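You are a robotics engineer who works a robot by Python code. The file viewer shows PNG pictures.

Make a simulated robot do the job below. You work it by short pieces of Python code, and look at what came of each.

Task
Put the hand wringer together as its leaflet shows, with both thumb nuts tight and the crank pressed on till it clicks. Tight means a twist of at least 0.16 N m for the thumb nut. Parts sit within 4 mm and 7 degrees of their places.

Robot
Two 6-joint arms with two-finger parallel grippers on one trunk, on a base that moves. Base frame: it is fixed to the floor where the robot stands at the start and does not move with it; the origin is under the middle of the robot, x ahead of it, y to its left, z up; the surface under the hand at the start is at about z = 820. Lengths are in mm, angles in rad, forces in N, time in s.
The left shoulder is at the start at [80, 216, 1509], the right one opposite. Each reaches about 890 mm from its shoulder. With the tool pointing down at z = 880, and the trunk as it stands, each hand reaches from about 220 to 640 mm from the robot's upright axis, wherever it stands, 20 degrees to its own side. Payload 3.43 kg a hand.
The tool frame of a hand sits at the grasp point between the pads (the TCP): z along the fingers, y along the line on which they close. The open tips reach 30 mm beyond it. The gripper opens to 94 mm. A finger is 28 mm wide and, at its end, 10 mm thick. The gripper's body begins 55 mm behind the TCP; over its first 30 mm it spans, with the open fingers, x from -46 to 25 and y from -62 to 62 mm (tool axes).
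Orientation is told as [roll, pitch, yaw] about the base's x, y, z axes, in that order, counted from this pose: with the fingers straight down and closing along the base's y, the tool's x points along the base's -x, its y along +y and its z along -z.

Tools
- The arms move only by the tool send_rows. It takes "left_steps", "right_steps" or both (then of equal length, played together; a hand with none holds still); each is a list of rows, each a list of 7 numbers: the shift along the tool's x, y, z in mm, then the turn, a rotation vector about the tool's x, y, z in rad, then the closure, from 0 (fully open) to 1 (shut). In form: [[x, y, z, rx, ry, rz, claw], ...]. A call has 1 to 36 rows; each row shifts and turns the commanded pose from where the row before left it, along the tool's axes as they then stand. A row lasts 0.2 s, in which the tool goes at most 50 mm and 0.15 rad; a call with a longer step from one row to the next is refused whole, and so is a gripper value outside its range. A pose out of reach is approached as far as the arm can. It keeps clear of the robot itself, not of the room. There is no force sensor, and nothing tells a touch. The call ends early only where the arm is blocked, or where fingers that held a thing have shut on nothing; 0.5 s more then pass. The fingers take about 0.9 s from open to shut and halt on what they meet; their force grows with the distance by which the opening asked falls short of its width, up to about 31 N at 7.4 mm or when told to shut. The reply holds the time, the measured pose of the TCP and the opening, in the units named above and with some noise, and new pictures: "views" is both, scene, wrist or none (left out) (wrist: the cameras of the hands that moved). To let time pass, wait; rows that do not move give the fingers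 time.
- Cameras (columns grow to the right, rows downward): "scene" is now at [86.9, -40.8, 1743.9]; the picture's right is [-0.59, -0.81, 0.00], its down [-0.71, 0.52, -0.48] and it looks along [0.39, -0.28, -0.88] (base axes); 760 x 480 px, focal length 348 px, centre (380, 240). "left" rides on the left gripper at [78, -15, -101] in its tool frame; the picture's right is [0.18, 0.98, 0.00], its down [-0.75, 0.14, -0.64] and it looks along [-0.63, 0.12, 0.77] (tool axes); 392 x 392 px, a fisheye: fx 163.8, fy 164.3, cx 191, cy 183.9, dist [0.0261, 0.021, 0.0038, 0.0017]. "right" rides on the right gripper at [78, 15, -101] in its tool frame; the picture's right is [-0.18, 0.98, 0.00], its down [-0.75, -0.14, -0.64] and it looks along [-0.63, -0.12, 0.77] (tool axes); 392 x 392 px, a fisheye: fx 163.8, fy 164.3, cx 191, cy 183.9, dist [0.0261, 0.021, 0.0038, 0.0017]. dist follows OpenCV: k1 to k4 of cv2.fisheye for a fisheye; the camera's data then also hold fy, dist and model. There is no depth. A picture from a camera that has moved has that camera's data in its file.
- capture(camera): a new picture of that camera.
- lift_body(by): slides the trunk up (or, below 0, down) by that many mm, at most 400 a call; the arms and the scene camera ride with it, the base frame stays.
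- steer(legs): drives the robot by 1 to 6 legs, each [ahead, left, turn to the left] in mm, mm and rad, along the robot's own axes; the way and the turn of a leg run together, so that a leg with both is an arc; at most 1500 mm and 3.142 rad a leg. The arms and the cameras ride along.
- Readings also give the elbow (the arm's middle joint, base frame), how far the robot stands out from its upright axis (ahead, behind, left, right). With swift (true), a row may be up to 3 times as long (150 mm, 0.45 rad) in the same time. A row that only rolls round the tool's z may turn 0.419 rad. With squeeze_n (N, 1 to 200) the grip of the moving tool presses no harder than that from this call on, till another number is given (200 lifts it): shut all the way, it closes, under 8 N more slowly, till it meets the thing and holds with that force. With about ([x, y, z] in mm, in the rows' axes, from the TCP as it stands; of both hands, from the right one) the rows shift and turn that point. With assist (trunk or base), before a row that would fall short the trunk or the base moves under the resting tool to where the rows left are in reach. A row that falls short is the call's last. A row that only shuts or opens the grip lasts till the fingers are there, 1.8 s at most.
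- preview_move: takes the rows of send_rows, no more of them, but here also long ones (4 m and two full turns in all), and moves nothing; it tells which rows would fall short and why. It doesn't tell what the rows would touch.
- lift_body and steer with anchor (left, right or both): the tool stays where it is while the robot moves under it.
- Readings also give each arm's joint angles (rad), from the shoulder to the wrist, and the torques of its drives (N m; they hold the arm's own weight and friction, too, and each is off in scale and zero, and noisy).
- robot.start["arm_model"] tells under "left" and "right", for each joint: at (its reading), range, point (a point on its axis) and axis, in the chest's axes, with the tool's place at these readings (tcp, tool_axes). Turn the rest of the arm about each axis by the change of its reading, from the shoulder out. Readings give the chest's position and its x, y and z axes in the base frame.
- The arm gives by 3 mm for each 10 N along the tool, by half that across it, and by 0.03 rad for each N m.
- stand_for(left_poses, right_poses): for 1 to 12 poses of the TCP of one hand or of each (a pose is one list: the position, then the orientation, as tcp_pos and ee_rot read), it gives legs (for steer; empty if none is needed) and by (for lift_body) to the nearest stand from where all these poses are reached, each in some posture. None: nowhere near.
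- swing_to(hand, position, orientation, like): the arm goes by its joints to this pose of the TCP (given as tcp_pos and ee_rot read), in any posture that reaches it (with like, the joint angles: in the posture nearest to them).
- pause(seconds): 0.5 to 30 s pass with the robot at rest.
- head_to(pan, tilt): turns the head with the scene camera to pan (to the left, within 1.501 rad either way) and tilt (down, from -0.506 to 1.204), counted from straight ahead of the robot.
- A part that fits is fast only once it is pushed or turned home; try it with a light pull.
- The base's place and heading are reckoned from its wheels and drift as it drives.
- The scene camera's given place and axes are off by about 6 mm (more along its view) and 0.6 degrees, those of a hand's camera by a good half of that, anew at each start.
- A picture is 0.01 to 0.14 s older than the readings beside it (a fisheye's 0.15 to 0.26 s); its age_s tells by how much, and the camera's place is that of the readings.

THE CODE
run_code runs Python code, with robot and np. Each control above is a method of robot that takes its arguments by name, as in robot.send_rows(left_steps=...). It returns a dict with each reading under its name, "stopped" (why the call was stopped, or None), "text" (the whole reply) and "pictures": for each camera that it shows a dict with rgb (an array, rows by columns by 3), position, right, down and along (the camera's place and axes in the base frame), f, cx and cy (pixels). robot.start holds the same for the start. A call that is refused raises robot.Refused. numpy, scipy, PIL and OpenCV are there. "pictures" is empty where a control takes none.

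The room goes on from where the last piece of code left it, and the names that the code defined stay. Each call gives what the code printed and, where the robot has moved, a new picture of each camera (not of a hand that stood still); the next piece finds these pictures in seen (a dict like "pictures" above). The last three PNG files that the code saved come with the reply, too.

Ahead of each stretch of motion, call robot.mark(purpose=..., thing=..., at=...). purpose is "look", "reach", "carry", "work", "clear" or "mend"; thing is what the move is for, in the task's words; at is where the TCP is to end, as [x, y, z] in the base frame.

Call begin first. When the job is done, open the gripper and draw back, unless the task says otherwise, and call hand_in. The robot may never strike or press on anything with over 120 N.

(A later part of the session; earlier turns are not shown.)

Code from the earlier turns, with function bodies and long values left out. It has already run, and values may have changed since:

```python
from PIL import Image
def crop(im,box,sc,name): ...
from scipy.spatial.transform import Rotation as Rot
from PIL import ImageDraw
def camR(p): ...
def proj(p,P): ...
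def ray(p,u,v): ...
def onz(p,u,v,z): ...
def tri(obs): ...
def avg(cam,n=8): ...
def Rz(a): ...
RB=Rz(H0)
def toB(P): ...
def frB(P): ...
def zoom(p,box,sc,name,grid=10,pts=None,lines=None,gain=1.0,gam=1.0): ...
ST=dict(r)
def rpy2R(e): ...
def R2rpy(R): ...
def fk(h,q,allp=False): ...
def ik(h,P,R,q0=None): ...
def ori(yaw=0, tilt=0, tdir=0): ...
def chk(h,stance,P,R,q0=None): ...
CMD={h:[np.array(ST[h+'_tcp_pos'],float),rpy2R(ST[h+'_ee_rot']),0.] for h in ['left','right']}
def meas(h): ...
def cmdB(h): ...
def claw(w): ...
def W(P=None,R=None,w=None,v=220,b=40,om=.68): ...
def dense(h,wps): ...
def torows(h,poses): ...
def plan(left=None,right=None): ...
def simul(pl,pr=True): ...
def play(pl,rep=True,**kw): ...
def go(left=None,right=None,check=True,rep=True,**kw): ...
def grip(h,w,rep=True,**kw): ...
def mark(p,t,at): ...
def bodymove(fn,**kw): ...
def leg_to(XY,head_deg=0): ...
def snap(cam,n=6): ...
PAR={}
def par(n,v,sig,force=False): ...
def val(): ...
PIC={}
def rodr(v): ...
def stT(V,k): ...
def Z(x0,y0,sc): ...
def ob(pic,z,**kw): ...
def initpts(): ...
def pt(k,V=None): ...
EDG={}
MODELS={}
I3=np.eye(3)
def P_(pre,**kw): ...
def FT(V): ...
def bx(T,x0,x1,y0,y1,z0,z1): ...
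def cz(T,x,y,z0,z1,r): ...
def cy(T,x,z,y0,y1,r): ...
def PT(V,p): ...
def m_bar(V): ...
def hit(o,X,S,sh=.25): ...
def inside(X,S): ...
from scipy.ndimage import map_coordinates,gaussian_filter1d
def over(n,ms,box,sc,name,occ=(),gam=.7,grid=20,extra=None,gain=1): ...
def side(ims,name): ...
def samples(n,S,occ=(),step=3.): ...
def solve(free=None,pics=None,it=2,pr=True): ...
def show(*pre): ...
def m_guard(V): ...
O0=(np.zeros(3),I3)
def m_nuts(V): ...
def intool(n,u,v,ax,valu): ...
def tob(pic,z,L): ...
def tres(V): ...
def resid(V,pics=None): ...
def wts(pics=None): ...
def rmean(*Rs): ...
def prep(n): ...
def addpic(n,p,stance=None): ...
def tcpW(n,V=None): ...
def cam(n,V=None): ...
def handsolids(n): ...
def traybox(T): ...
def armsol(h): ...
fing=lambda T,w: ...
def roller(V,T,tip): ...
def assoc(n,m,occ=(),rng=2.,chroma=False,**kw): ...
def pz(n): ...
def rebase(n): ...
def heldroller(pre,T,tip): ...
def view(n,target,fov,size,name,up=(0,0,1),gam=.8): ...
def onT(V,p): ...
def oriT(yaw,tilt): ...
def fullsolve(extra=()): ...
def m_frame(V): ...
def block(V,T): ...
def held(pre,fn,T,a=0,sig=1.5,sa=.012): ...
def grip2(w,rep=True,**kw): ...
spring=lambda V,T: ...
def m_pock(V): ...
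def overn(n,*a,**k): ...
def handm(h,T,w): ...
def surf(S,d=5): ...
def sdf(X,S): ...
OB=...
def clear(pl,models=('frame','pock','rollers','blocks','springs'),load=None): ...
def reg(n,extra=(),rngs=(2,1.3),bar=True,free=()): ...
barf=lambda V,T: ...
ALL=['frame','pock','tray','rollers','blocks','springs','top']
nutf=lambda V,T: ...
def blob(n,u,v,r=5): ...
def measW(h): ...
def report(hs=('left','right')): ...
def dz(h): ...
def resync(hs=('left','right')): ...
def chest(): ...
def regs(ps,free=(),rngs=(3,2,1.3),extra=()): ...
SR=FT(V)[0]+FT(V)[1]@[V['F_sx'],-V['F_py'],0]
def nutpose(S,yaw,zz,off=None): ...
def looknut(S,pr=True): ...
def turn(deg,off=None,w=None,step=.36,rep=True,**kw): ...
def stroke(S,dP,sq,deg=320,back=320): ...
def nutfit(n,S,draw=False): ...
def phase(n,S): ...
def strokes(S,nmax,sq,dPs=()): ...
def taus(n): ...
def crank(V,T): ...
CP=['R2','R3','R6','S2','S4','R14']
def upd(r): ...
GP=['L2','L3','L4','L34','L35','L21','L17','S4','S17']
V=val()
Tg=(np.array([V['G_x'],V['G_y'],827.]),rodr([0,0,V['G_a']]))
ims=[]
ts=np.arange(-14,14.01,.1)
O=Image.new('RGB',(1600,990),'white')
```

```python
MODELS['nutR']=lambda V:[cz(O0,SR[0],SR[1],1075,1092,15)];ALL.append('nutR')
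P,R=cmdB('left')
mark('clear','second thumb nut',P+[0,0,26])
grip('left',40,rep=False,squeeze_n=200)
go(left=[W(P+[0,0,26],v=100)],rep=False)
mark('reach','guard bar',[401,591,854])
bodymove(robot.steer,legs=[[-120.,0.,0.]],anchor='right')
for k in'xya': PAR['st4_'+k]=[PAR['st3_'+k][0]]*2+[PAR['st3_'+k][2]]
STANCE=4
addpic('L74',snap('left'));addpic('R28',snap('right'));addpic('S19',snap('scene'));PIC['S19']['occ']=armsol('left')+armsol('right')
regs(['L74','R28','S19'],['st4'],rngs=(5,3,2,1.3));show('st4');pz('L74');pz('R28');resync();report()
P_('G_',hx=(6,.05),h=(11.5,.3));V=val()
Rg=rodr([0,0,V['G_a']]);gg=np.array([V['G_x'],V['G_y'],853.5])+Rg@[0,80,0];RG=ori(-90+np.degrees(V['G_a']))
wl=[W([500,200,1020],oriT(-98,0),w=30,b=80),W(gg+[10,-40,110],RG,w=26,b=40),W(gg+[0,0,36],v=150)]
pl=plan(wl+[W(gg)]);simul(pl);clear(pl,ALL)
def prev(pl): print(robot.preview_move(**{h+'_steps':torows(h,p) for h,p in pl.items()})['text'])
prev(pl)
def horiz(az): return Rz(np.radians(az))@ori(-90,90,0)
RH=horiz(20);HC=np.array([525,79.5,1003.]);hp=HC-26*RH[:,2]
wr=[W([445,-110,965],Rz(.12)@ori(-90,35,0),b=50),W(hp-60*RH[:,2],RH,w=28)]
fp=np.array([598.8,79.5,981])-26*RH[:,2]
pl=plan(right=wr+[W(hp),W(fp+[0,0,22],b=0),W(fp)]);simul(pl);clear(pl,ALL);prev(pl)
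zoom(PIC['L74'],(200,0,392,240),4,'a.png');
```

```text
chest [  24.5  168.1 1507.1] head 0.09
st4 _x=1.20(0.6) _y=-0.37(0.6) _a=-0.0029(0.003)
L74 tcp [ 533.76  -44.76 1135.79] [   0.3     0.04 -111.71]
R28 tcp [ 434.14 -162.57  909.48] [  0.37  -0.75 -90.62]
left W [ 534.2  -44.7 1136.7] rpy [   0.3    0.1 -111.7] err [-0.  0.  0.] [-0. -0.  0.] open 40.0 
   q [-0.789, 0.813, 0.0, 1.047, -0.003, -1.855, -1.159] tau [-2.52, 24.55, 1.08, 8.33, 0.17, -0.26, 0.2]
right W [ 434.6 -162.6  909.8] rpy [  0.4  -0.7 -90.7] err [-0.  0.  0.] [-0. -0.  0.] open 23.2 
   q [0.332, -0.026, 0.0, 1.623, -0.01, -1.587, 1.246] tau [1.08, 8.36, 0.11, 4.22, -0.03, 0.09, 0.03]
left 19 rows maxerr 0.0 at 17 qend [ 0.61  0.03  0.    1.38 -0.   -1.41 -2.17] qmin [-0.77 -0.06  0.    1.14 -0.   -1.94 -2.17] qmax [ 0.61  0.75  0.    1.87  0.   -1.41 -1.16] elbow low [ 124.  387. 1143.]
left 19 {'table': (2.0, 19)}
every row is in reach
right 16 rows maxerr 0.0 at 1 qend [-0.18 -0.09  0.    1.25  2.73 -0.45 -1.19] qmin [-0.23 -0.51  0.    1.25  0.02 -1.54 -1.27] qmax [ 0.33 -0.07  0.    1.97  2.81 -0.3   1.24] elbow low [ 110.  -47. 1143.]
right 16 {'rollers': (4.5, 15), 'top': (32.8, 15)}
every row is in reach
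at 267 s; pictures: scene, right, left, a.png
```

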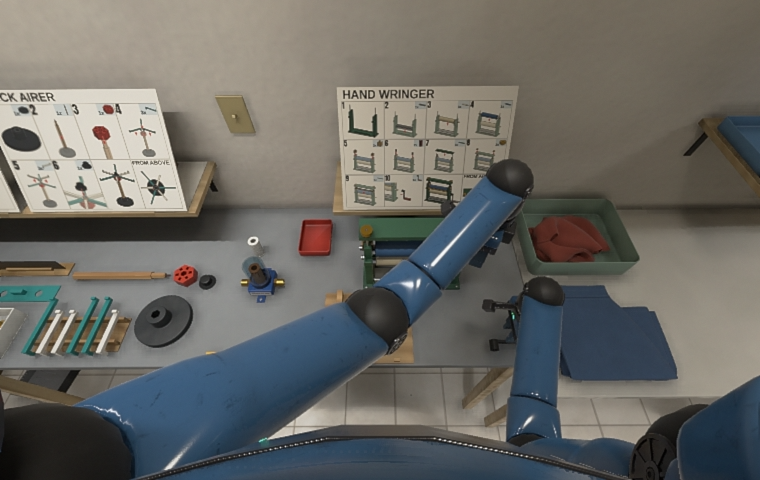

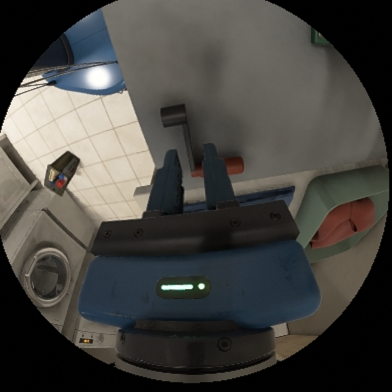

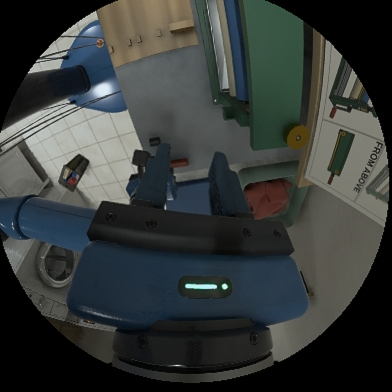

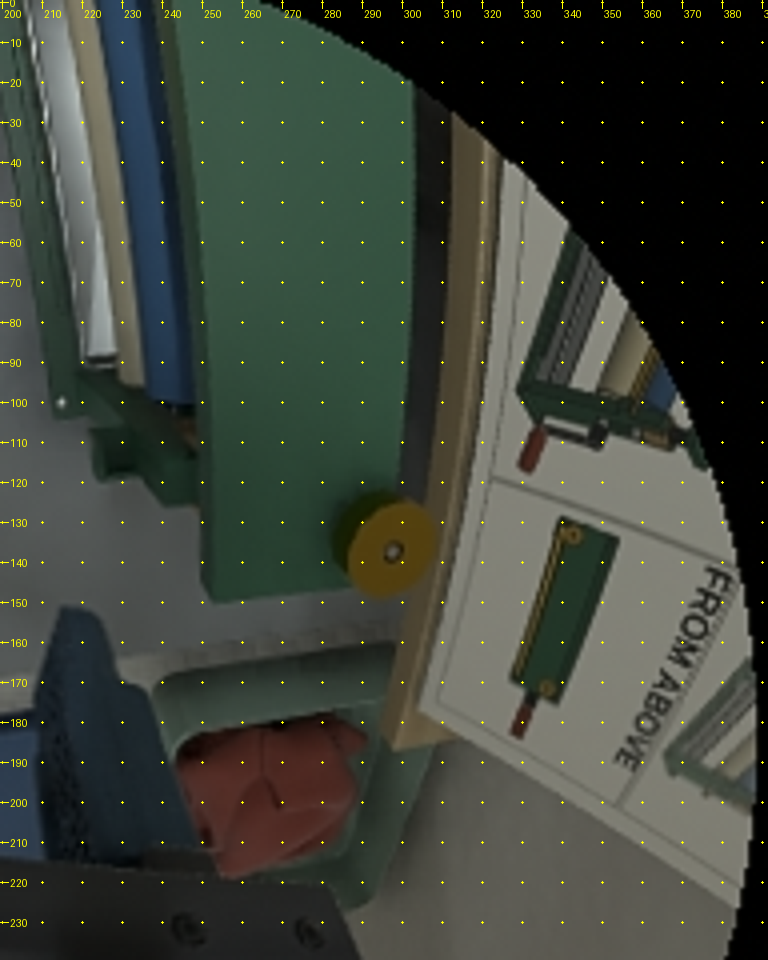

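```python
RH=horiz(36);HC=np.array([530,79.5,1003.]);hp=HC-28*RH[:,2];fp=np.array([598.8,79.5,981])-28*RH[:,2]
wr=[W([450,-110,960],Rz(.4)@ori(-90,30,0),b=50),W(hp-50*RH[:,2],RH,w=28)]
pl=plan(right=wr+[W(hp),W(fp+[0,0,22],b=0),W(fp)]);simul(pl);clear(pl,ALL);prev(pl)
go(left=wl)
addpic('L75',snap('left'))
for rng in(3,2,1.3):
    assoc('L75','guard',[],rng,step=2,th=6);solve(free=['pL75_'],pics=['L75'],pr=False)
pz('L75')
over('L75',['guard'],(150,40,250,215),6,'a.png');
```

```text
right 17 rows maxerr 0.0 at 5 qend [ 0.03 -0.02  0.    1.17  2.05 -0.77 -0.63] qmin [ 0.03 -0.38  0.    1.17  0.02 -1.56 -0.63] qmax [ 0.4  -0.02  0.    1.9   2.05 -0.73  1.21] elbow low [ 106.  -47. 1143.]
right 17 {'rollers': (3.2, 16), 'top': (33.4, 16)}
every row is in reach
left W [401.3 585.9 888.3] rpy [  0.1   0.1 -89.5] err [ 0.3  0.1 -1.2] [ 0.06 -0.11  0.03] open 27.4 
   q [0.604, 0.003, 0.0, 1.522, 0.0, -1.522, -2.164] tau [-2.24, 10.2, 1.54, 8.54, 0.17, -0.15, 0.23]
L75 tcp [401.19 584.47 888.86] [  0.14   0.07 -89.52]
at 272 s; pictures: scene, left, a.png
```

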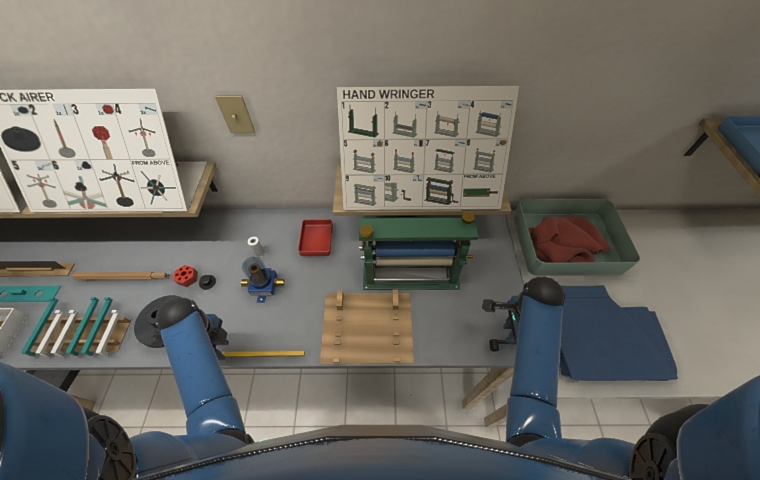

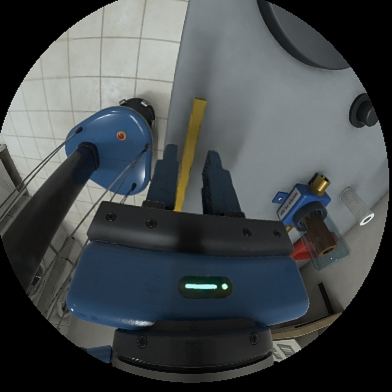

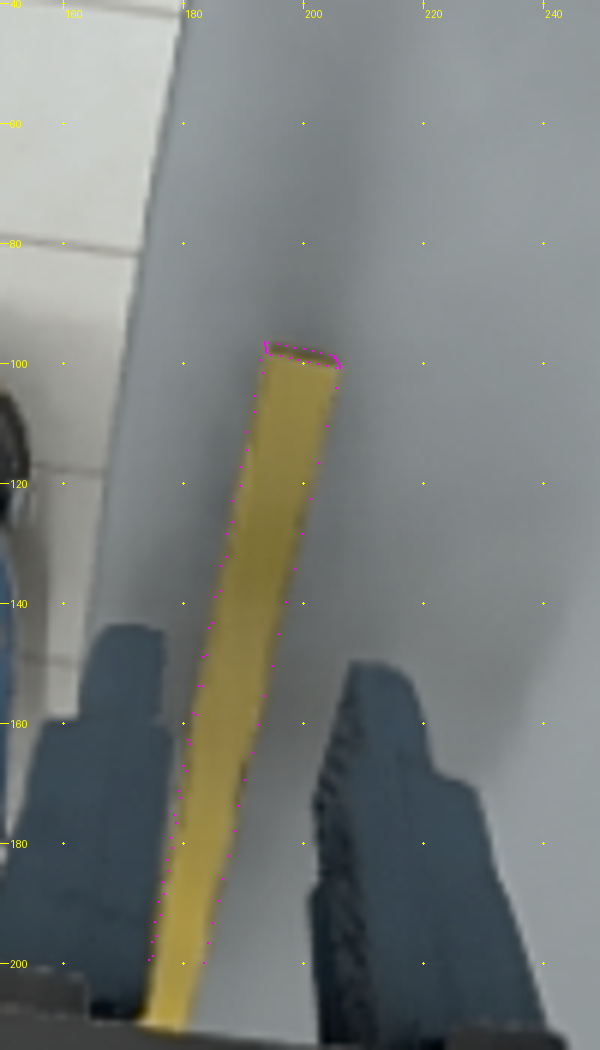

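```python
rebase('L75')
go(left=[W(gg,RG,v=80)])
grip('left',0)
addpic('L76',snap('left'));P,R=pz('L76')
lp=HC+[0,80,26.2]
wl=[W(gg+[0,-8,80],v=170,b=40),W([490,300,1020],ori(-90),b=80),W(lp,v=160)]
pl=plan(wl,wr);assert simul(pl);prev(pl)
mark('carry','guard bar',lp)
play(pl)
addpic('L77',snap('left'));addpic('R29',snap('right'));PIC['R29']['occ']=handm('left',measW('left'),12);PIC['L77']['occ']=armsol('right')
guardf=lambda V,T:[bx(T,-5.7,5.7,-V['G_hy'],V['G_hy'],-5.7,5.7)]
P,R=tcpW('L77');held('GA_',guardf,P+R@[-80,0,26.2])
regs(['L77','R29'],extra=['GA_'])
for rng in(3,2,1.3):
    for n in['L77','R29']: assoc(n,'GA_',[],rng,step=2,th=5)
    solve(free=['GA_'],pics=['L77','R29'],pr=False)
show('GA_');pz('L77');pz('R29')
over('R29',['frame','pock','GA_'],(110,0,270,220),5,'a.png',occ=['rollers','top']);
```

```text
left W [402.2 585.7 854.2] rpy [  0.2   0.1 -89.5] err [ 1.2 -0.1  0.7] [ 0.06 -0.23  0.03] open 27.4 
   q [0.607, 0.026, 0.0, 1.382, 0.0, -1.407, -2.168] tau [-2.58, 11.25, 1.17, 6.9, 0.15, -0.17, 0.16]
left W [401.3 586.7 852.6] rpy [  0.1   0.1 -89.5] err [ 0.3  0.9 -0.9] [ 0.06 -0.11  0.03] open 10.6 
   q [0.607, 0.028, 0.0, 1.379, 0.0, -1.405, -2.166] tau [-2.66, 11.0, 0.92, 7.62, 0.27, -0.22, 0.12]
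L76 tcp [401.87 586.21 852.84] [  0.16   0.04 -89.54]
left 15 rows maxerr 0.0 at 2 qend [-0.49  0.36  0.    1.49 -0.   -1.85 -1.08] qmin [-0.49 -0.05  0.    1.45 -0.   -1.9  -2.16] qmax [ 0.6   0.36  0.    1.85 -0.   -1.46 -1.08] elbow low [ 126.  391. 1145.]
right 15 rows maxerr 0.0 at 6 qend [ 0.21 -0.33  0.    1.53  1.89 -0.9  -0.49] qmin [ 0.21 -0.38  0.    1.53  0.02 -1.56 -0.49] qmax [ 0.41 -0.05  0.    1.9   1.89 -0.88  1.2 ] elbow low [ 108.  -45. 1144.]
every row is in reach
left W [ 529.4  161.8 1029.6] rpy [  0.1   0.1 -90.1] err [-0.6  2.3  0.4] [ 0.06 -0.11 -0.09] open 10.6 
   q [-0.485, 0.354, 0.0, 1.501, -0.002, -1.854, -1.086] tau [-1.77, 16.71, 1.44, 8.24, 0.28, -0.19, 0.13]
right W [ 467.5   33.2 1002.8] rpy [ 89.6  -0.1 -54. ] err [ 0.6 -0.5 -0.2] [-0.36  0.29 -0.05] open 26.5 
   q [0.204, -0.337, 0.0, 1.539, 1.878, -0.89, -0.476] tau [1.41, 2.98, 0.22, 4.17, 1.05, -0.61, 0.05]
GA_ x=528.99(0.6) y=82.09(0.3) z=1002.76(0.3) a=-0.0012(0.006) rx=-0.0006(0.003) ry=-0.0012(0.01)
L77 tcp [ 529.51  160.87 1029.1 ] [  0.08  -0.05 -90.16]
R29 tcp [ 468.16   33.07 1003.09] [ 89.57  -0.16 -54.2 ]
at 278 s; pictures: scene, right, left, a.png
```

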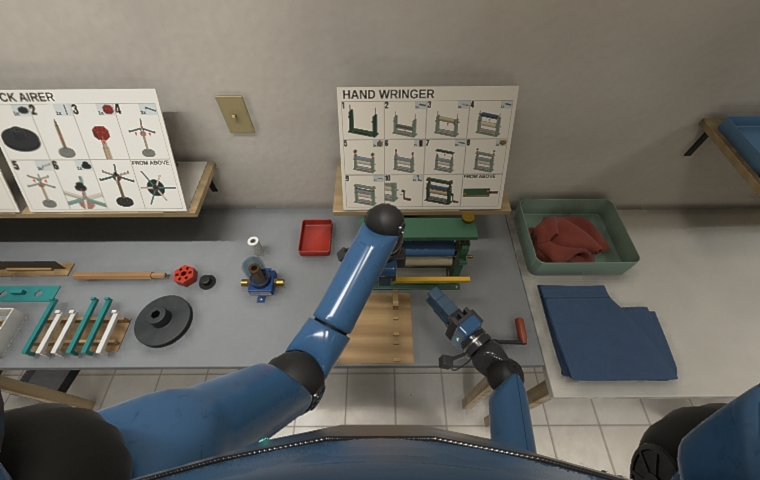

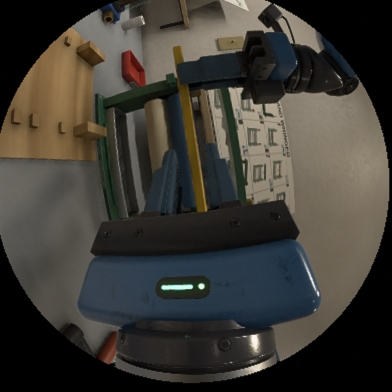

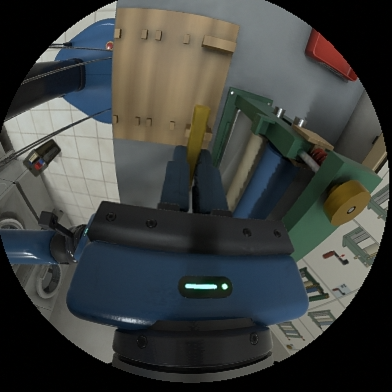

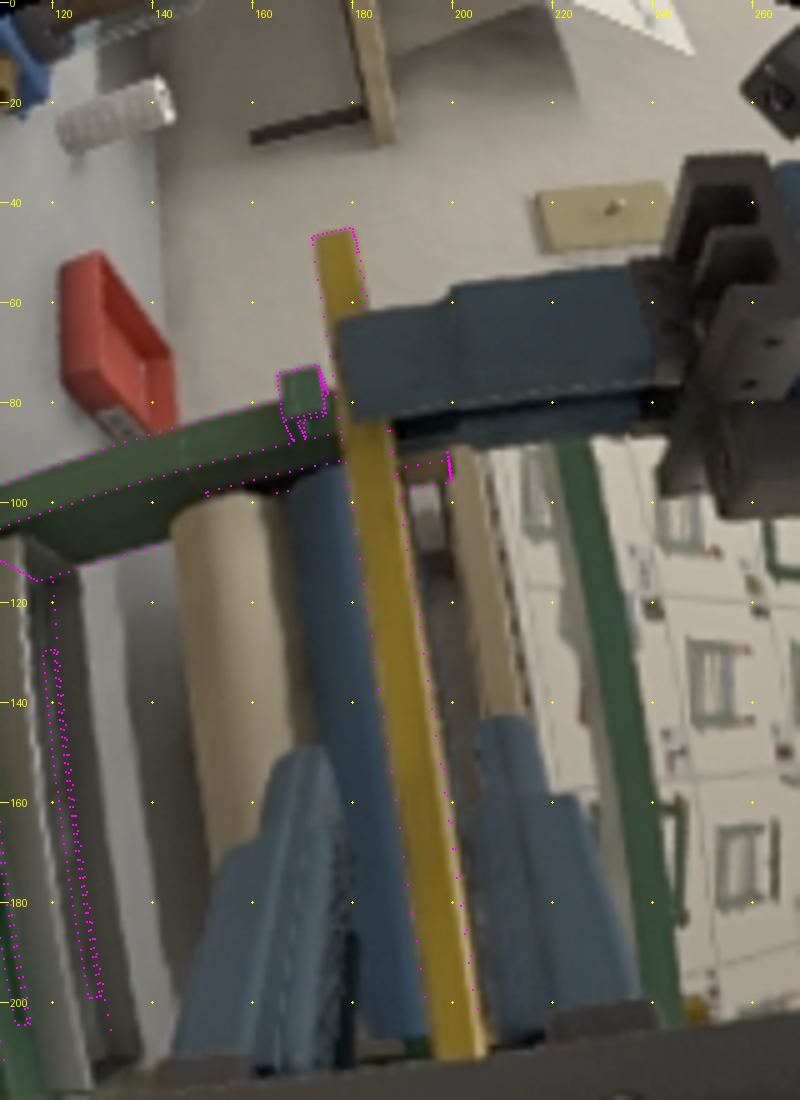

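```python
rebase('R29');rebase('L77');V=val();gc_=PT(V,'GA_')[0]+[.2,0,0]
hp=gc_-27.5*RH[:,2]
mark('reach','guard bar',hp)
go(right=[W(hp,RH,v=90)])
grip('right',0,squeeze_n=200)
addpic('R30',snap('right'));addpic('L78',snap('left'))
assert 8<ST['right_opening']<13
grip('left',26,rep=False)
mark('clear','guard bar',cmdB('left')[0]+[0,0,42])
fp=np.array([598.8,79.5,981])-27.5*RH[:,2]
go(left=[W(cmdB('left')[0]+[0,0,42],v=120)])
mark('carry','guard bar',fp)
go(right=[W(fp+[-14,0,19],v=120,b=8),W(fp+[-2.5,0,15],v=45)])
addpic('R31',snap('right'));addpic('L79',snap('left'));addpic('S20',snap('scene'))
PIC['R31']['occ']=handm('left',measW('left'),26);PIC['L79']['occ']=armsol('right');PIC['S20']['occ']=armsol('right')+armsol('left')
P,R=tcpW('R31');held('GB_',guardf,P+27.5*R[:,2])
regs(['L79','R31','S20'],extra=['GB_'])
for rng in(3,2,1.3):
    for n in['L79','R31','S20']: assoc(n,'GB_',['frame','pock'],rng,step=2,th=5)
    solve(free=['GB_'],pics=['L79','R31','S20'],pr=False)
show('GB_');P,R=pz('R31');print(P+27.5*R[:,2])
side([over('R31',['frame','pock','GB_'],(145,25,205,95),11,None,occ=['rollers','top']),over('L79',['frame','pock','GB_'],(200,60,300,215),6,None,occ=['rollers','top'])],'a.png')
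```

```text
right W [ 506.    66.9 1002.4] rpy [ 90.4   0.1 -53.7] err [-1.   1.  -0.4] [ 0.3  -0.22  0.3 ] open 26.5 
   q [0.035, -0.241, 0.0, 1.456, 1.991, -0.75, -0.543] tau [1.58, 4.38, 0.1, 4.35, 0.84, -0.58, 0.04]
right W [ 506.    66.7 1002.3] rpy [ 90.4   0.  -53.6] err [-1.   0.8 -0.5] [ 0.21 -0.29  0.41] open 11.1 
   q [0.035, -0.241, 0.0, 1.456, 1.99, -0.752, -0.543] tau [1.11, 4.42, 0.23, 4.14, 0.92, -0.56, 0.03]
left W [ 530.9  160.  1070.6] rpy [  0.3   0.1 -90.1] err [ 1.4 -0.9 -0.5] [ 0.11 -0.21  0.08] open 25.8 
   q [-0.487, 0.384, 0.0, 1.588, -0.002, -1.969, -1.084] tau [-2.54, 17.51, 1.43, 7.9, 0.11, -0.34, 0.18]
right W [573.5  65.4 995.9] rpy [ 90.4   0.  -53.6] err [-0.5  2.1 -0.1] [ 0.21 -0.29  0.41] open 11.1 
   q [0.035, -0.051, 0.0, 1.251, 2.005, -0.756, -0.562] tau [1.05, 7.92, 0.26, 4.03, 1.05, -0.69, 0.0]
GB_ x=594.54(0.4) y=80.58(0.3) z=996.89(0.3) a=0.0002(0.004) rx=-0.0048(0.004) ry=-0.0008(0.01)
R31 tcp [572.89  64.12 995.58] [ 90.27  -0.   -53.64]
[595.031  80.423 995.705]
at 283 s; pictures: scene, right, left, a.png
```

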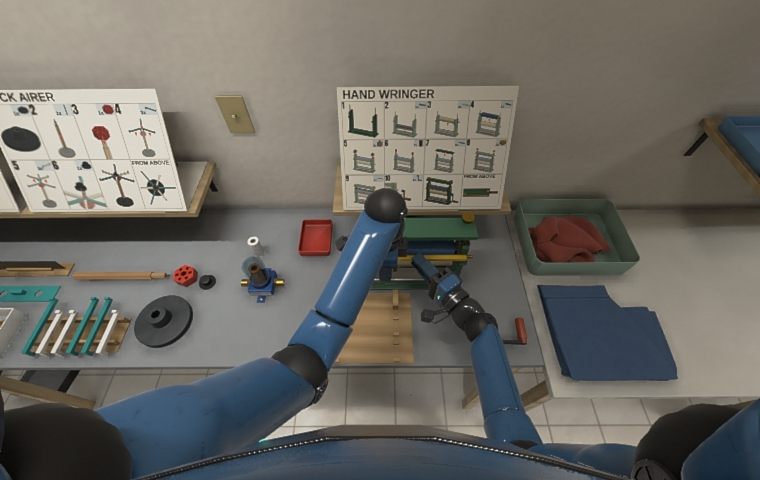

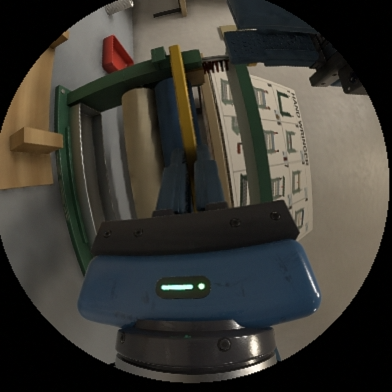

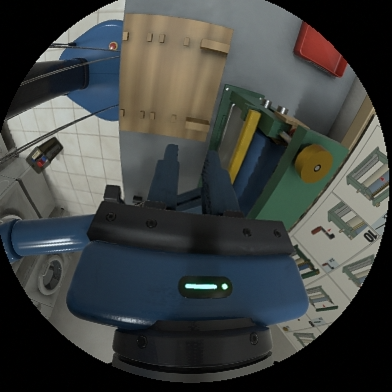

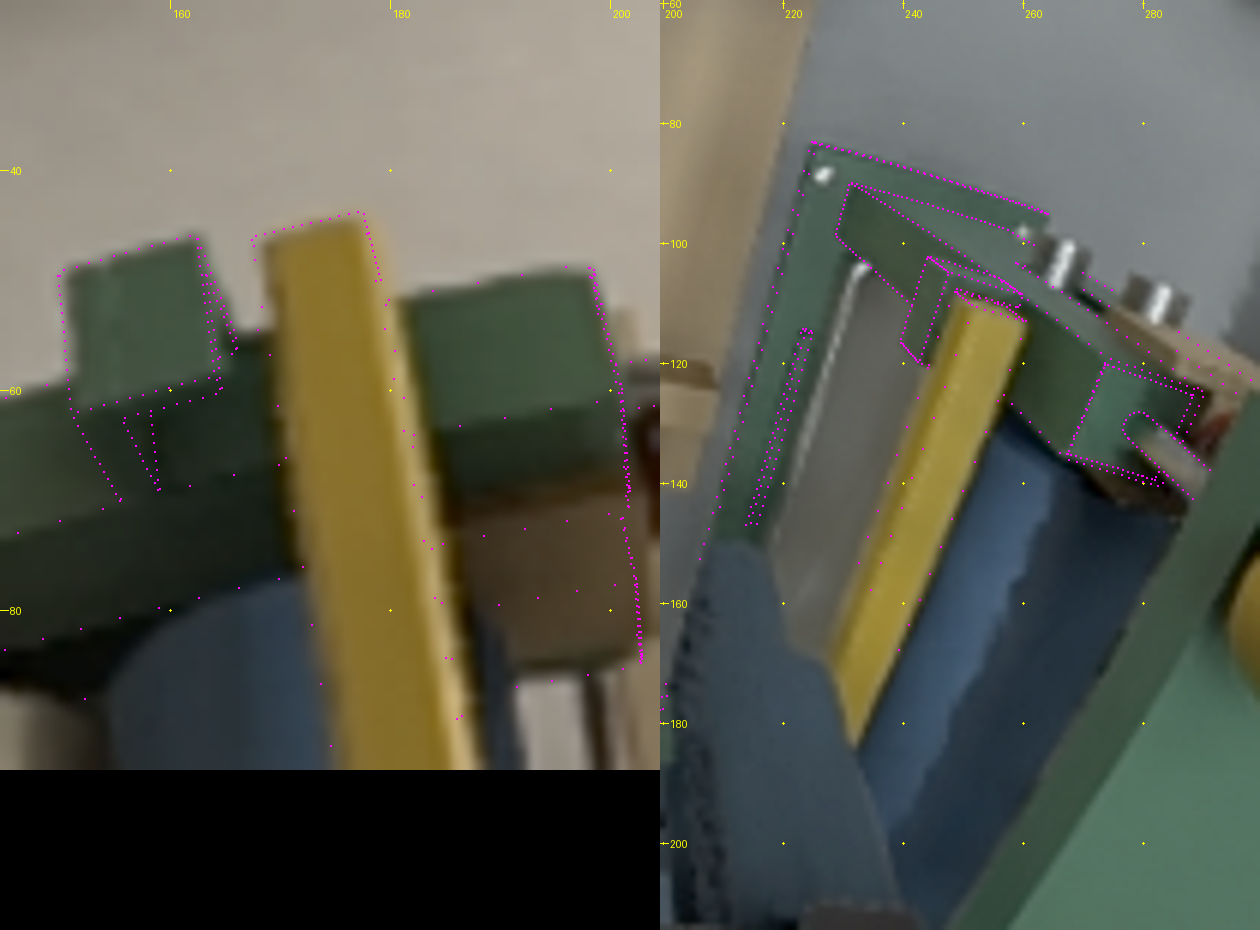

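```python
rebase('R31');P=cmdB('right')[0]+[4.6,-1.3,0]
go(right=[W(P+[0,0,-2],v=25,b=1),W(P+[0,0,-15.5],v=30)])
addpic('R32',snap('right'));addpic('L80',snap('left'));addpic('S21',snap('scene',10))
PIC['R32']['occ']=handm('left',measW('left'),26);PIC['L80']['occ']=armsol('right');PIC['S21']['occ']=armsol('right')+armsol('left')
P,R=tcpW('R32');held('GC_',guardf,P+27.5*R[:,2]);P_('GC_',rx=(0,.03))
regs(['L80','R32','S21'],extra=['GC_'])
for rng in(3,2,1.3):
    for n in['L80','R32','S21']: assoc(n,'GC_',['frame','pock'],rng,step=2,th=5)
    solve(free=['GC_'],pics=['L80','R32','S21'],pr=False)
show('GC_');P,R=pz('R32');print(P+27.5*R[:,2])
side([over('R32',['GC_'],(145,25,205,95),8,None,occ=['pock']),over('L80',['GC_'],(210,80,280,150),8,None,occ=['pock']),zoom(PIC['S21'],(440,240,485,280),12,None)],'a.png')
```

```text
right W [578.2  65.1 981.2] rpy [ 90.3  -0.1 -53.5] err [0.7 2.2 1.1] [-0.08 -0.09  0.16] open 11.1 
   q [0.037, -0.014, 0.0, 1.159, 2.054, -0.784, -0.634] tau [0.89, 8.61, 0.18, 3.82, 0.84, -0.52, 0.08]
GC_ x=599.26(0.4) y=80.57(0.5) z=982.51(0.3) a=-0.0012(0.004) rx=0.0024(0.005) ry=-0.0024(0.01)
R32 tcp [577.9   62.78 981.74] [ 90.29  -0.01 -53.64]
[600.05   79.084 981.877]
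at 284 s; pictures: scene, right, a.png
```

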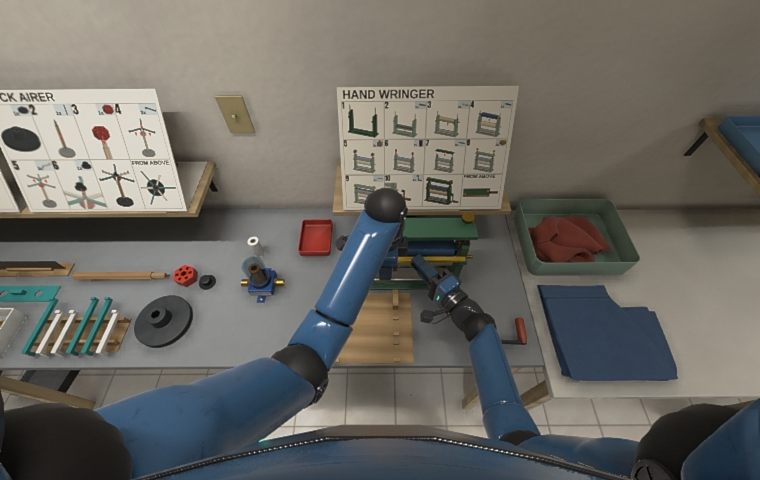

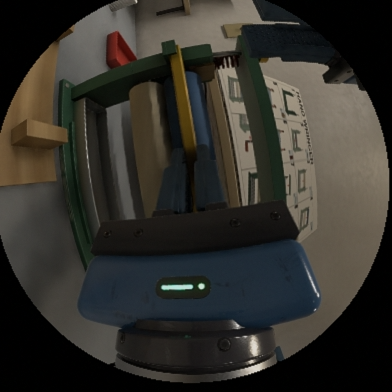

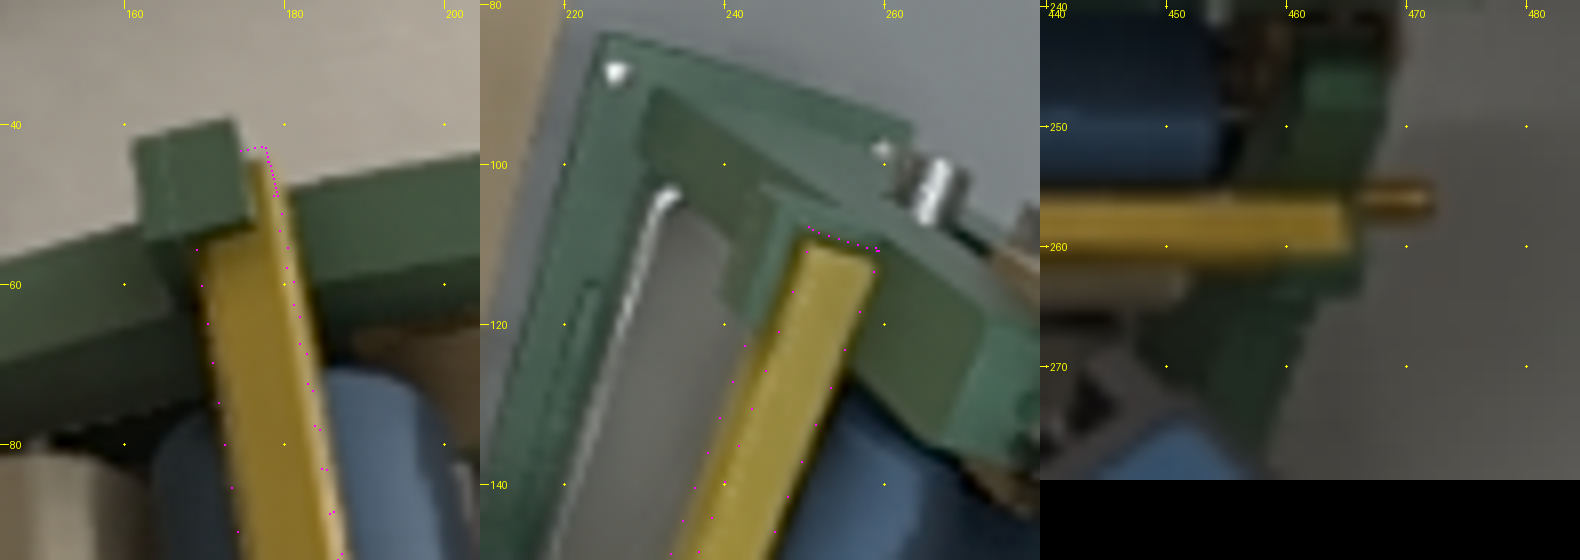

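```python
for rng in(2,1.3):
    for n in['R27','R28']: assoc(n,'crank',[],rng,step=1.5,th=4)
    solve(free=['CR_','CK_','pR27_','pR28_'],pics=CP+['R27','R28'],pr=False)
show('CR_','CK_');V=val()
MODELS['guardP']=lambda V:guardf(V,(np.array([599,79.5,981]),I3));ALL.append('guardP')
OB['board']=[bx(O0,366,590,82,335,820,857)]
def crankplan(beta,V):
    Tc=PT(V,'CR_');b=np.radians(beta);d=27.3/np.cos(b)
    Rg=Rz(V['CR_a'])@oriT(90,-beta);tip=Tc[0]+Rz(V['CR_a'])@[V['CK_hl']+V['CK_ao']-V['CK_at']/2,-d,0];tip[2]=821.7+14*np.sin(b)+2
    return tip-30*Rg[:,2],Rg
cp,Rcg=crankplan(33,V);Tc=PT(V,'CR_');Rc0=Rz(V['CR_a'])
cl=Rcg.T@(Tc[0]-cp);clR=Rcg.T@Rc0
RF=FT(V)[1]@np.array([[0,-1,0],[0,0,1],[-1,0,0.]]).T
AX=FT(V)[0]+FT(V)[1]@[0,-V['Ro_tl'],V['F_zs']+7];print('tip',AX,np.linalg.det(RF))
Rcp=RF@clR.T;print(np.degrees(R2rpy(Rcp)),cl)
crpose=lambda dy:AX+[0,dy,0]-Rcp@cl
P,R=cmdB('right')
w1=[W(P-45*R[:,2],v=120,b=15),W([480,-30,975],Rz(.6)@ori(-40,65,0),b=50),W([440,-95,945],ori(40,45,65),b=40),W(cp-48*Rcg[:,2],Rcg,w=22,v=150)]
w2=[W(cp+[0,4,45],v=140,b=20),W([520,-170,930],ori(45,25,-30),b=50),W(crpose(-45)+[-15,0,3],Rcp,b=20),W(crpose(-5),v=70)]
sv=CMD['right'][2];CMD['right'][2]=claw(24)
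pl=plan(right=w1+[W(cp,b=0)]);simul(pl);clear(pl,ALL);prev(pl)
print(np.round([chk('right',(*chest()[0],0),crpose(dy),Rcp)[0] for dy in(-45,-5,18)],2))
keep=[x.copy() if hasattr(x,'copy') else x for x in CMD['right']];q0=ST['right_joint angles']
CMD['right']=[frB(cp),RB@Rcg,claw(6)];ST['right_joint angles']=chk('right',(*chest()[0],0),cp,Rcg,[0,0,0,1.4,.5,-1.4,-1.6])[0];print(ST['right_joint angles'])
pl=plan(right=w2+[W(crpose(17))]);simul(pl);clear(pl,[m for m in ALL if m!='rollers'],crank(V,(cl,clR)))
CMD['right']=keep;CMD['right'][2]=sv;ST['right_joint angles']=q0
```

```text
CR_ x=407.76(0.2) y=-131.04(0.1) z=832.65(0.5) a=-0.0490(0.003) rx=-0.0059(0.008) ry=-0.0101(0.01)
CK_ hr=11.47(0.1) hl=26.49(0.2) at=6.55(0.2) aw=7.42(0.3) L=77.93(0.3) gr=10.18(0.1) gl=63.40(0.4) ao=0.42(0.3)
tip [635.476 -83.743 935.821] 1.0
[  0.    -57.      0.031] [-26.577  23.632  11.158]
right 28 rows maxerr 0.0 at 12 qend [-0.03 -0.02  0.    1.33 -0.58 -1.39 -1.37] qmin [-0.06 -0.25  0.    1.18 -0.58 -1.65 -1.39] qmax [ 0.57 -0.02  0.    1.68  2.03 -0.81 -0.58] elbow low [ 105.  -44. 1144.]
right 28 {'table': (2.2, 28), 'rollers': (8.0, 1), 'guardP': (5.4, 1)}
every row is in reach
[[ 0.31  0.04  0.    1.28  0.68 -0.43 -0.8 ]
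 [ 0.2   0.01  0.    1.31  0.48 -0.37 -0.56]
 [ 0.13 -0.    0.    1.32  0.34 -0.35 -0.39]]
[-0.03 -0.02  0.    1.33 -0.58 -1.39 -1.37]
right 20 rows maxerr 0.0 at 1 qend [ 0.13 -0.    0.    1.32  0.34 -0.35 -0.4 ] qmin [-0.03 -0.05  0.    1.31 -0.58 -1.5  -1.41] qmax [ 0.33  0.01  0.    1.62  0.61 -0.35 -0.4 ] elbow low [ 127.  -45. 1145.]
right 20 {'table': (6.6, 1), 'frame': (11.9, 20), 'pock': (9.9, 20), 'blocks': (30.9, 20), 'guardP': (15.0, 20)}
at 284 s; pictures: scene
```

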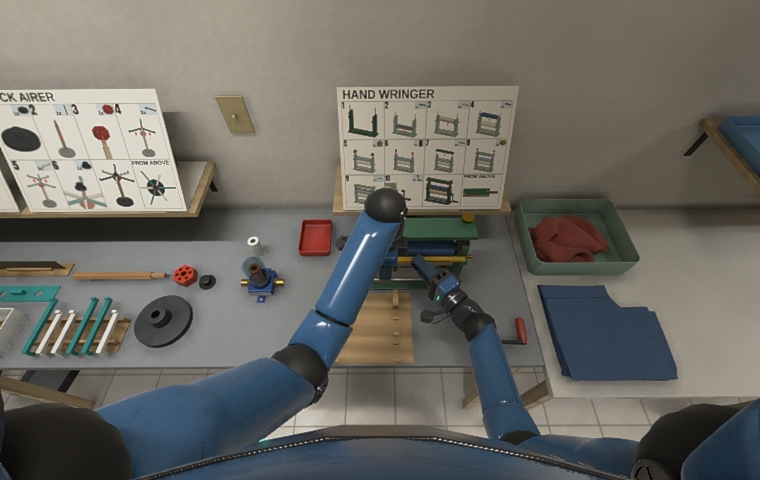

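```python
def sl(A,B,t): return A@rodr(Rot.from_matrix(A.T@B).as_rotvec()*t)
P,R=cmdB('right');print(np.degrees(Rot.from_matrix(R.T@Rcg).magnitude()))
w1=[W(P-42*R[:,2],v=120,b=14),W([465,-50,955],sl(R,Rcg,.55),b=50),W(cp-48*Rcg[:,2],Rcg,v=150)]
sv=CMD['right'][2];CMD['right'][2]=claw(24)
pl=plan(right=w1);ok=simul(pl);clear(pl,ALL);prev(pl)
LH=handm('left',measW('left'),26);print('to left hand',min(sdf(surf(handm('right',(p,r_),24),10),LH).min() for p,r_,_ in pl['right']))
CMD['right'][2]=sv
assert ok
mark('clear','guard bar',P-42*R[:,2])
grip('right',24,rep=False)
mark('reach','crank',cp)
go(right=w1)
addpic('R33',snap('right'));addpic('L81',snap('left'));addpic('S22',snap('scene',10))
for rng in(3,2,1.3):
    assoc('R33','crank',[],rng,step=1.5,th=4);regs(['R33'],rngs=(rng,))
pz('R33')
side([over('R33',['crank'],(110,80,250,200),6,None),zoom(PIC['S22'],(350,200,490,300),6,None)],'a.png')
```

```text
175.75293759134198
right 25 rows maxerr 0.0 at 10 qend [-0.11 -0.04  0.    1.49 -0.57 -1.55 -1.37] qmin [-0.11 -0.09  0.    1.18 -0.57 -1.83 -1.37] qmax [ 0.38  0.09  0.    1.56  2.03 -0.81 -0.46] elbow low [ 112.  -46. 1144.]
right 25 {'rollers': (8.1, 1), 'guardP': (5.4, 1)}
every row is in reach
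to left hand 77.7436155151112
right W [ 431.4 -121.8  898.1] rpy [ 0.1 33.  87. ] err [-0.4  0.5  1.4] [ 0.    0.1  -0.24] open 24.0 
   q [-0.113, -0.044, 0.0, 1.496, -0.567, -1.56, -1.372] tau [1.59, 7.05, 0.12, 4.19, -0.96, -0.03, -0.02]
R33 tcp [ 432.5  -120.02  897.07] [ 0.13 32.8  87.01]
at 290 s; pictures: scene, right, a.png
```

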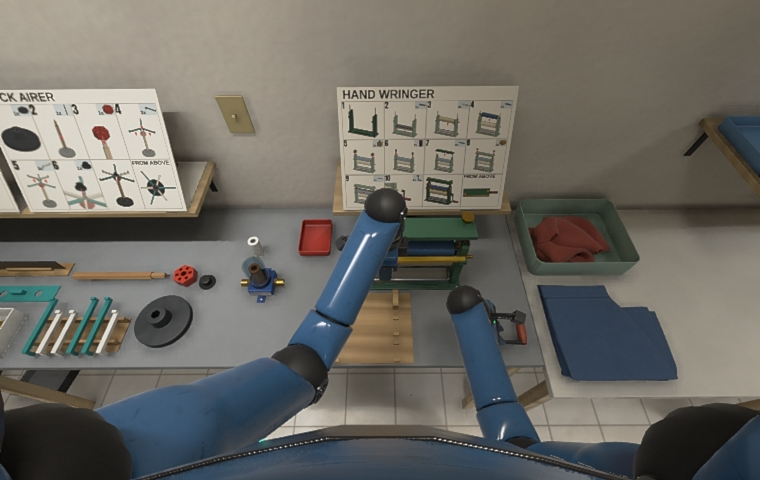

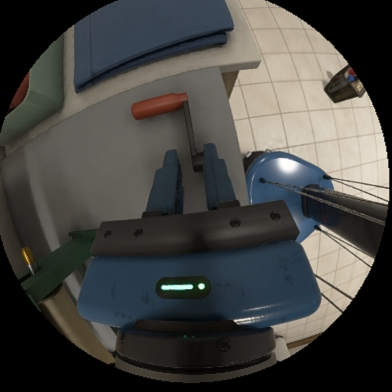

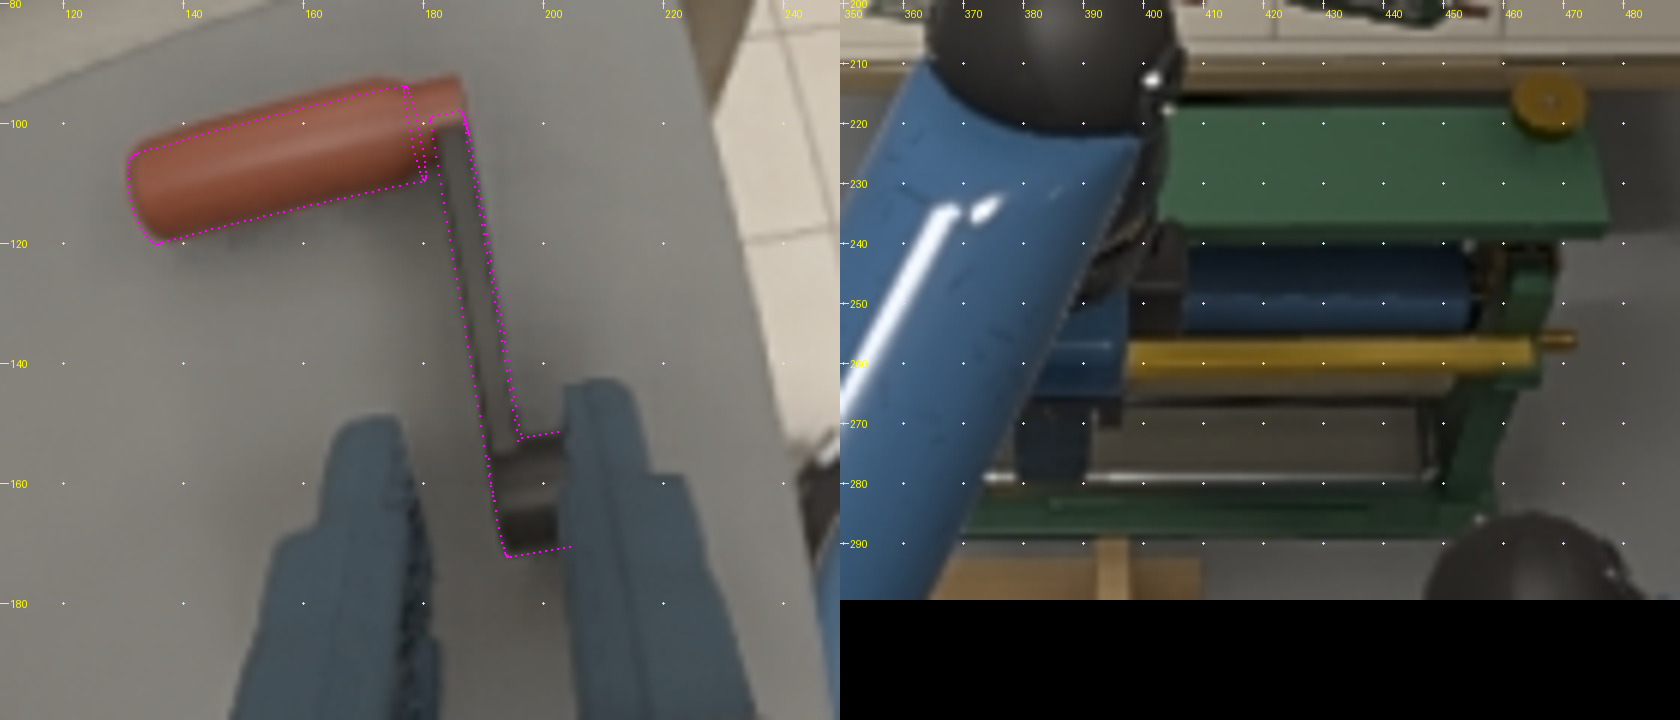

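```python
rebase('R33')
go(right=[W(cp+[0,-1,0],Rcg,v=80)])
grip('right',0,squeeze_n=200)
addpic('R34',snap('right'));P,R=pz('R34')
over('R34',['crank'],(110,80,250,215),6,'a.png');
```

```text
right W [ 429.9 -151.5  857. ] rpy [ 0.1 32.8 87. ] err [-0.7 -2.1  0.5] [ 0.23  0.04 -0.21] open 24.0 
   q [-0.021, -0.021, 0.0, 1.34, -0.581, -1.398, -1.375] tau [1.64, 7.46, 0.14, 3.96, -1.04, -0.17, -0.02]
right W [ 429.9 -151.6  856.9] rpy [ 0.1 32.8 87.7] err [-0.7 -2.2  0.4] [0.17 0.09 0.45] open 6.2 
   q [-0.021, -0.024, 0.0, 1.342, -0.583, -1.393, -1.382] tau [1.04, 7.61, 0.26, 3.35, -1.08, -0.15, 0.05]
R34 tcp [ 429.11 -151.39  857.06] [ 0.09 32.82 87.62]
at 293 s; pictures: scene, right, a.png
```

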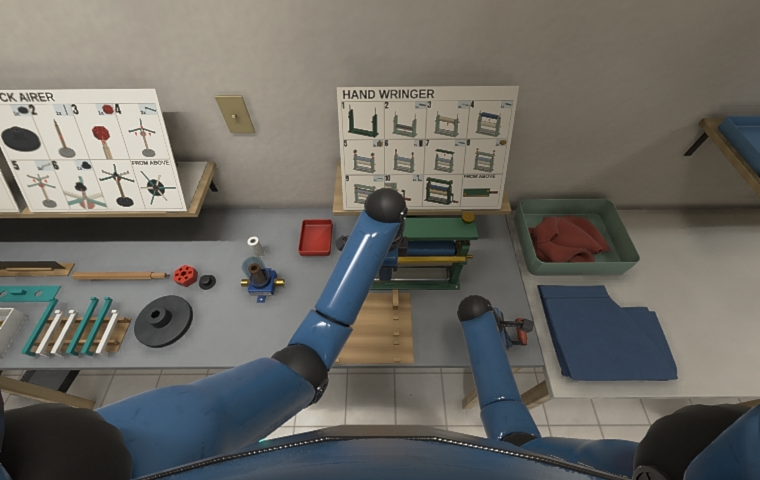

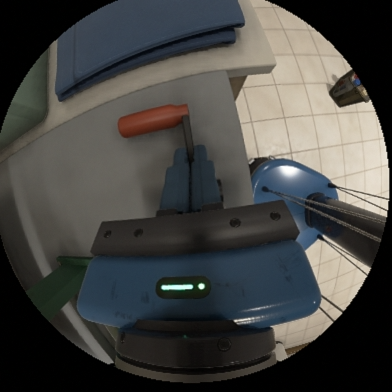

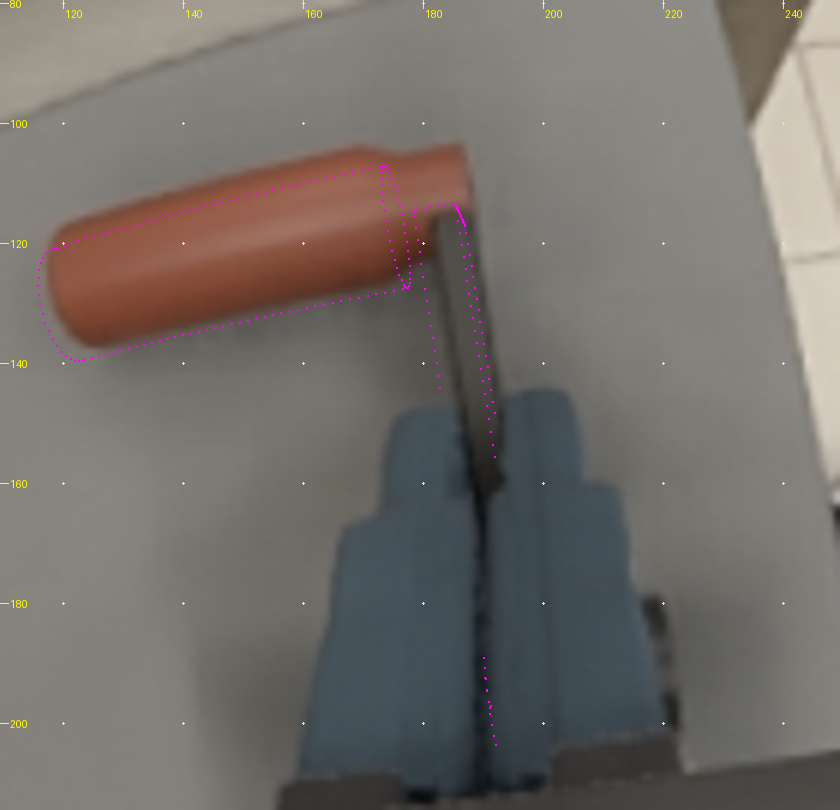

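```python
cl0=Rcg.T@(Tc[0]-cp-[0,-1,0])
P_('CH_',x=(cl0[0],1.2),y=(cl0[1],.4),z=(cl0[2],1.0),ry=(0,.015),rx=(0,.004),rz=(0,.004))
def inhand(V): return np.array([V['CH_x'],V['CH_y'],V['CH_z']]),rodr([V['CH_rx'],V['CH_ry'],V['CH_rz']])@clR
def mk(n):
    def f(V):
        P,R=tcpW(n,V);l,lR=inhand(V);return crank(V,(P+R@l,R@lR))
    MODELS['ch'+n]=f;return 'ch'+n
_hs2=handsolids
def handsolids(n):
    p=PIC[n]
    if p.get('tight'): return handm(p['cam'],tcpW(n),p['open'])[:7]+p.get('occ',[])
    return _hs2(n)
PIC['R34']['tight']=True;m=mk('R34')
for rng in(3,2,1.3):
    assoc('R34',m,[],rng,step=1.2,th=4);solve(free=['CH_'],pics=['R34'],pr=False)
show('CH_');print(cl0)
over('R34',[m],(110,90,240,215),8,'a.png');
```

```text
CH_ x=-27.39(0.4) y=24.18(0.2) z=10.03(0.7) ry=0.0066(0.01) rx=-0.0023(0.004) rz=0.0041(0.003)
[-27.415  23.681  10.614]
at 293 s; pictures: a.png
```

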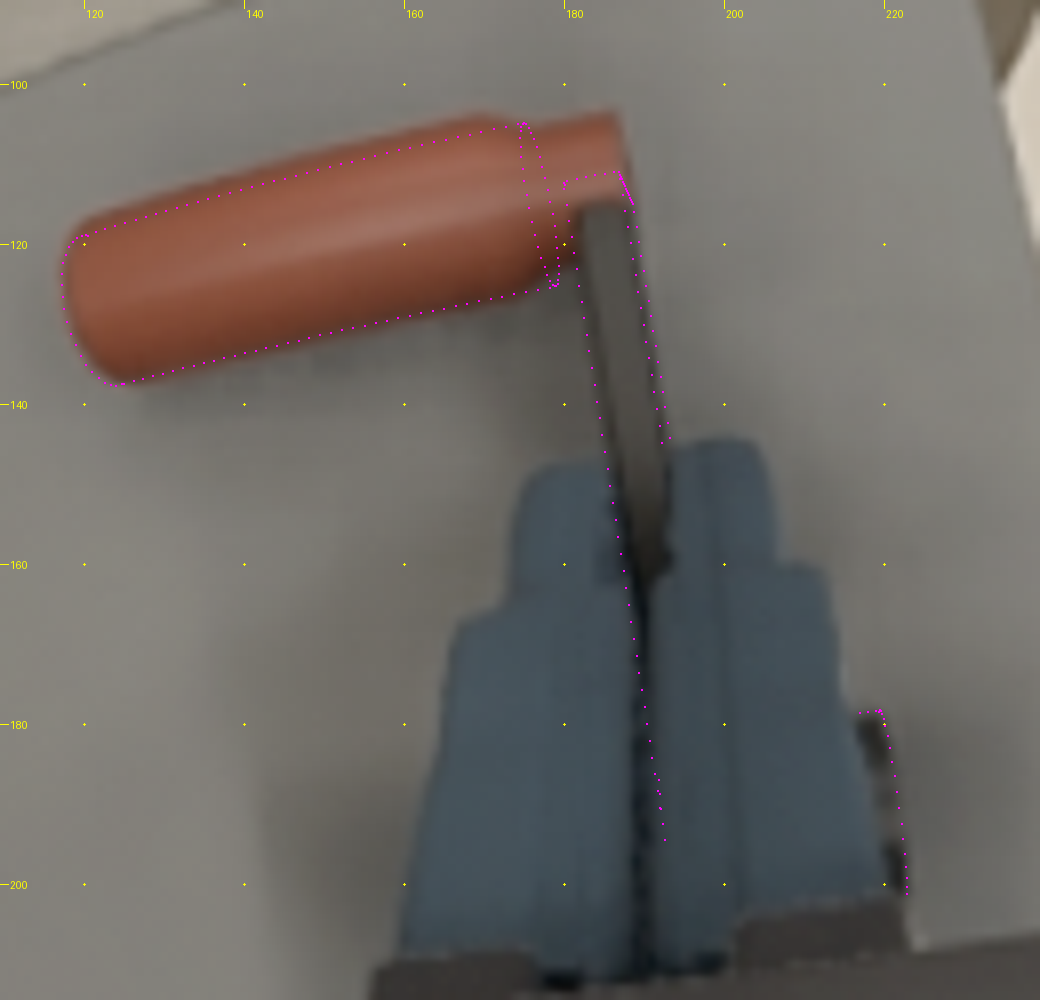

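```python
report()
l,lR=inhand(val())
print(l,cl,cl0)
print(lR, clR)
```

```text
left W [ 531.2  160.  1070.7] rpy [  0.2   0.1 -90.1] err [ 1.7 -0.9 -0.4] [ 0.11 -0.09  0.08] open 25.8 
   q [-0.487, 0.386, 0.0, 1.585, -0.002, -1.97, -1.084] tau [-1.99, 17.5, 1.75, 7.76, 0.24, -0.31, 0.18]
right W [ 429.9 -151.6  856.9] rpy [ 0.1 32.8 87.7] err [-0.7 -2.2  0.4] [0.17 0.09 0.45] open 6.2 
   q [-0.021, -0.024, 0.0, 1.342, -0.583, -1.393, -1.382] tau [1.04, 7.61, 0.26, 3.35, -1.08, -0.15, 0.05]
[-27.389  24.184  10.033] [-26.577  23.632  11.158] [-27.415  23.681  10.614]
[[ 0.004 -0.842  0.539]
 [-1.    -0.005  0.   ]
 [ 0.002 -0.539 -0.842]] [[-0.    -0.839  0.545]
 [-1.     0.     0.   ]
 [-0.    -0.545 -0.839]]
at 293 s; pictures: none, as the robot has not moved
```

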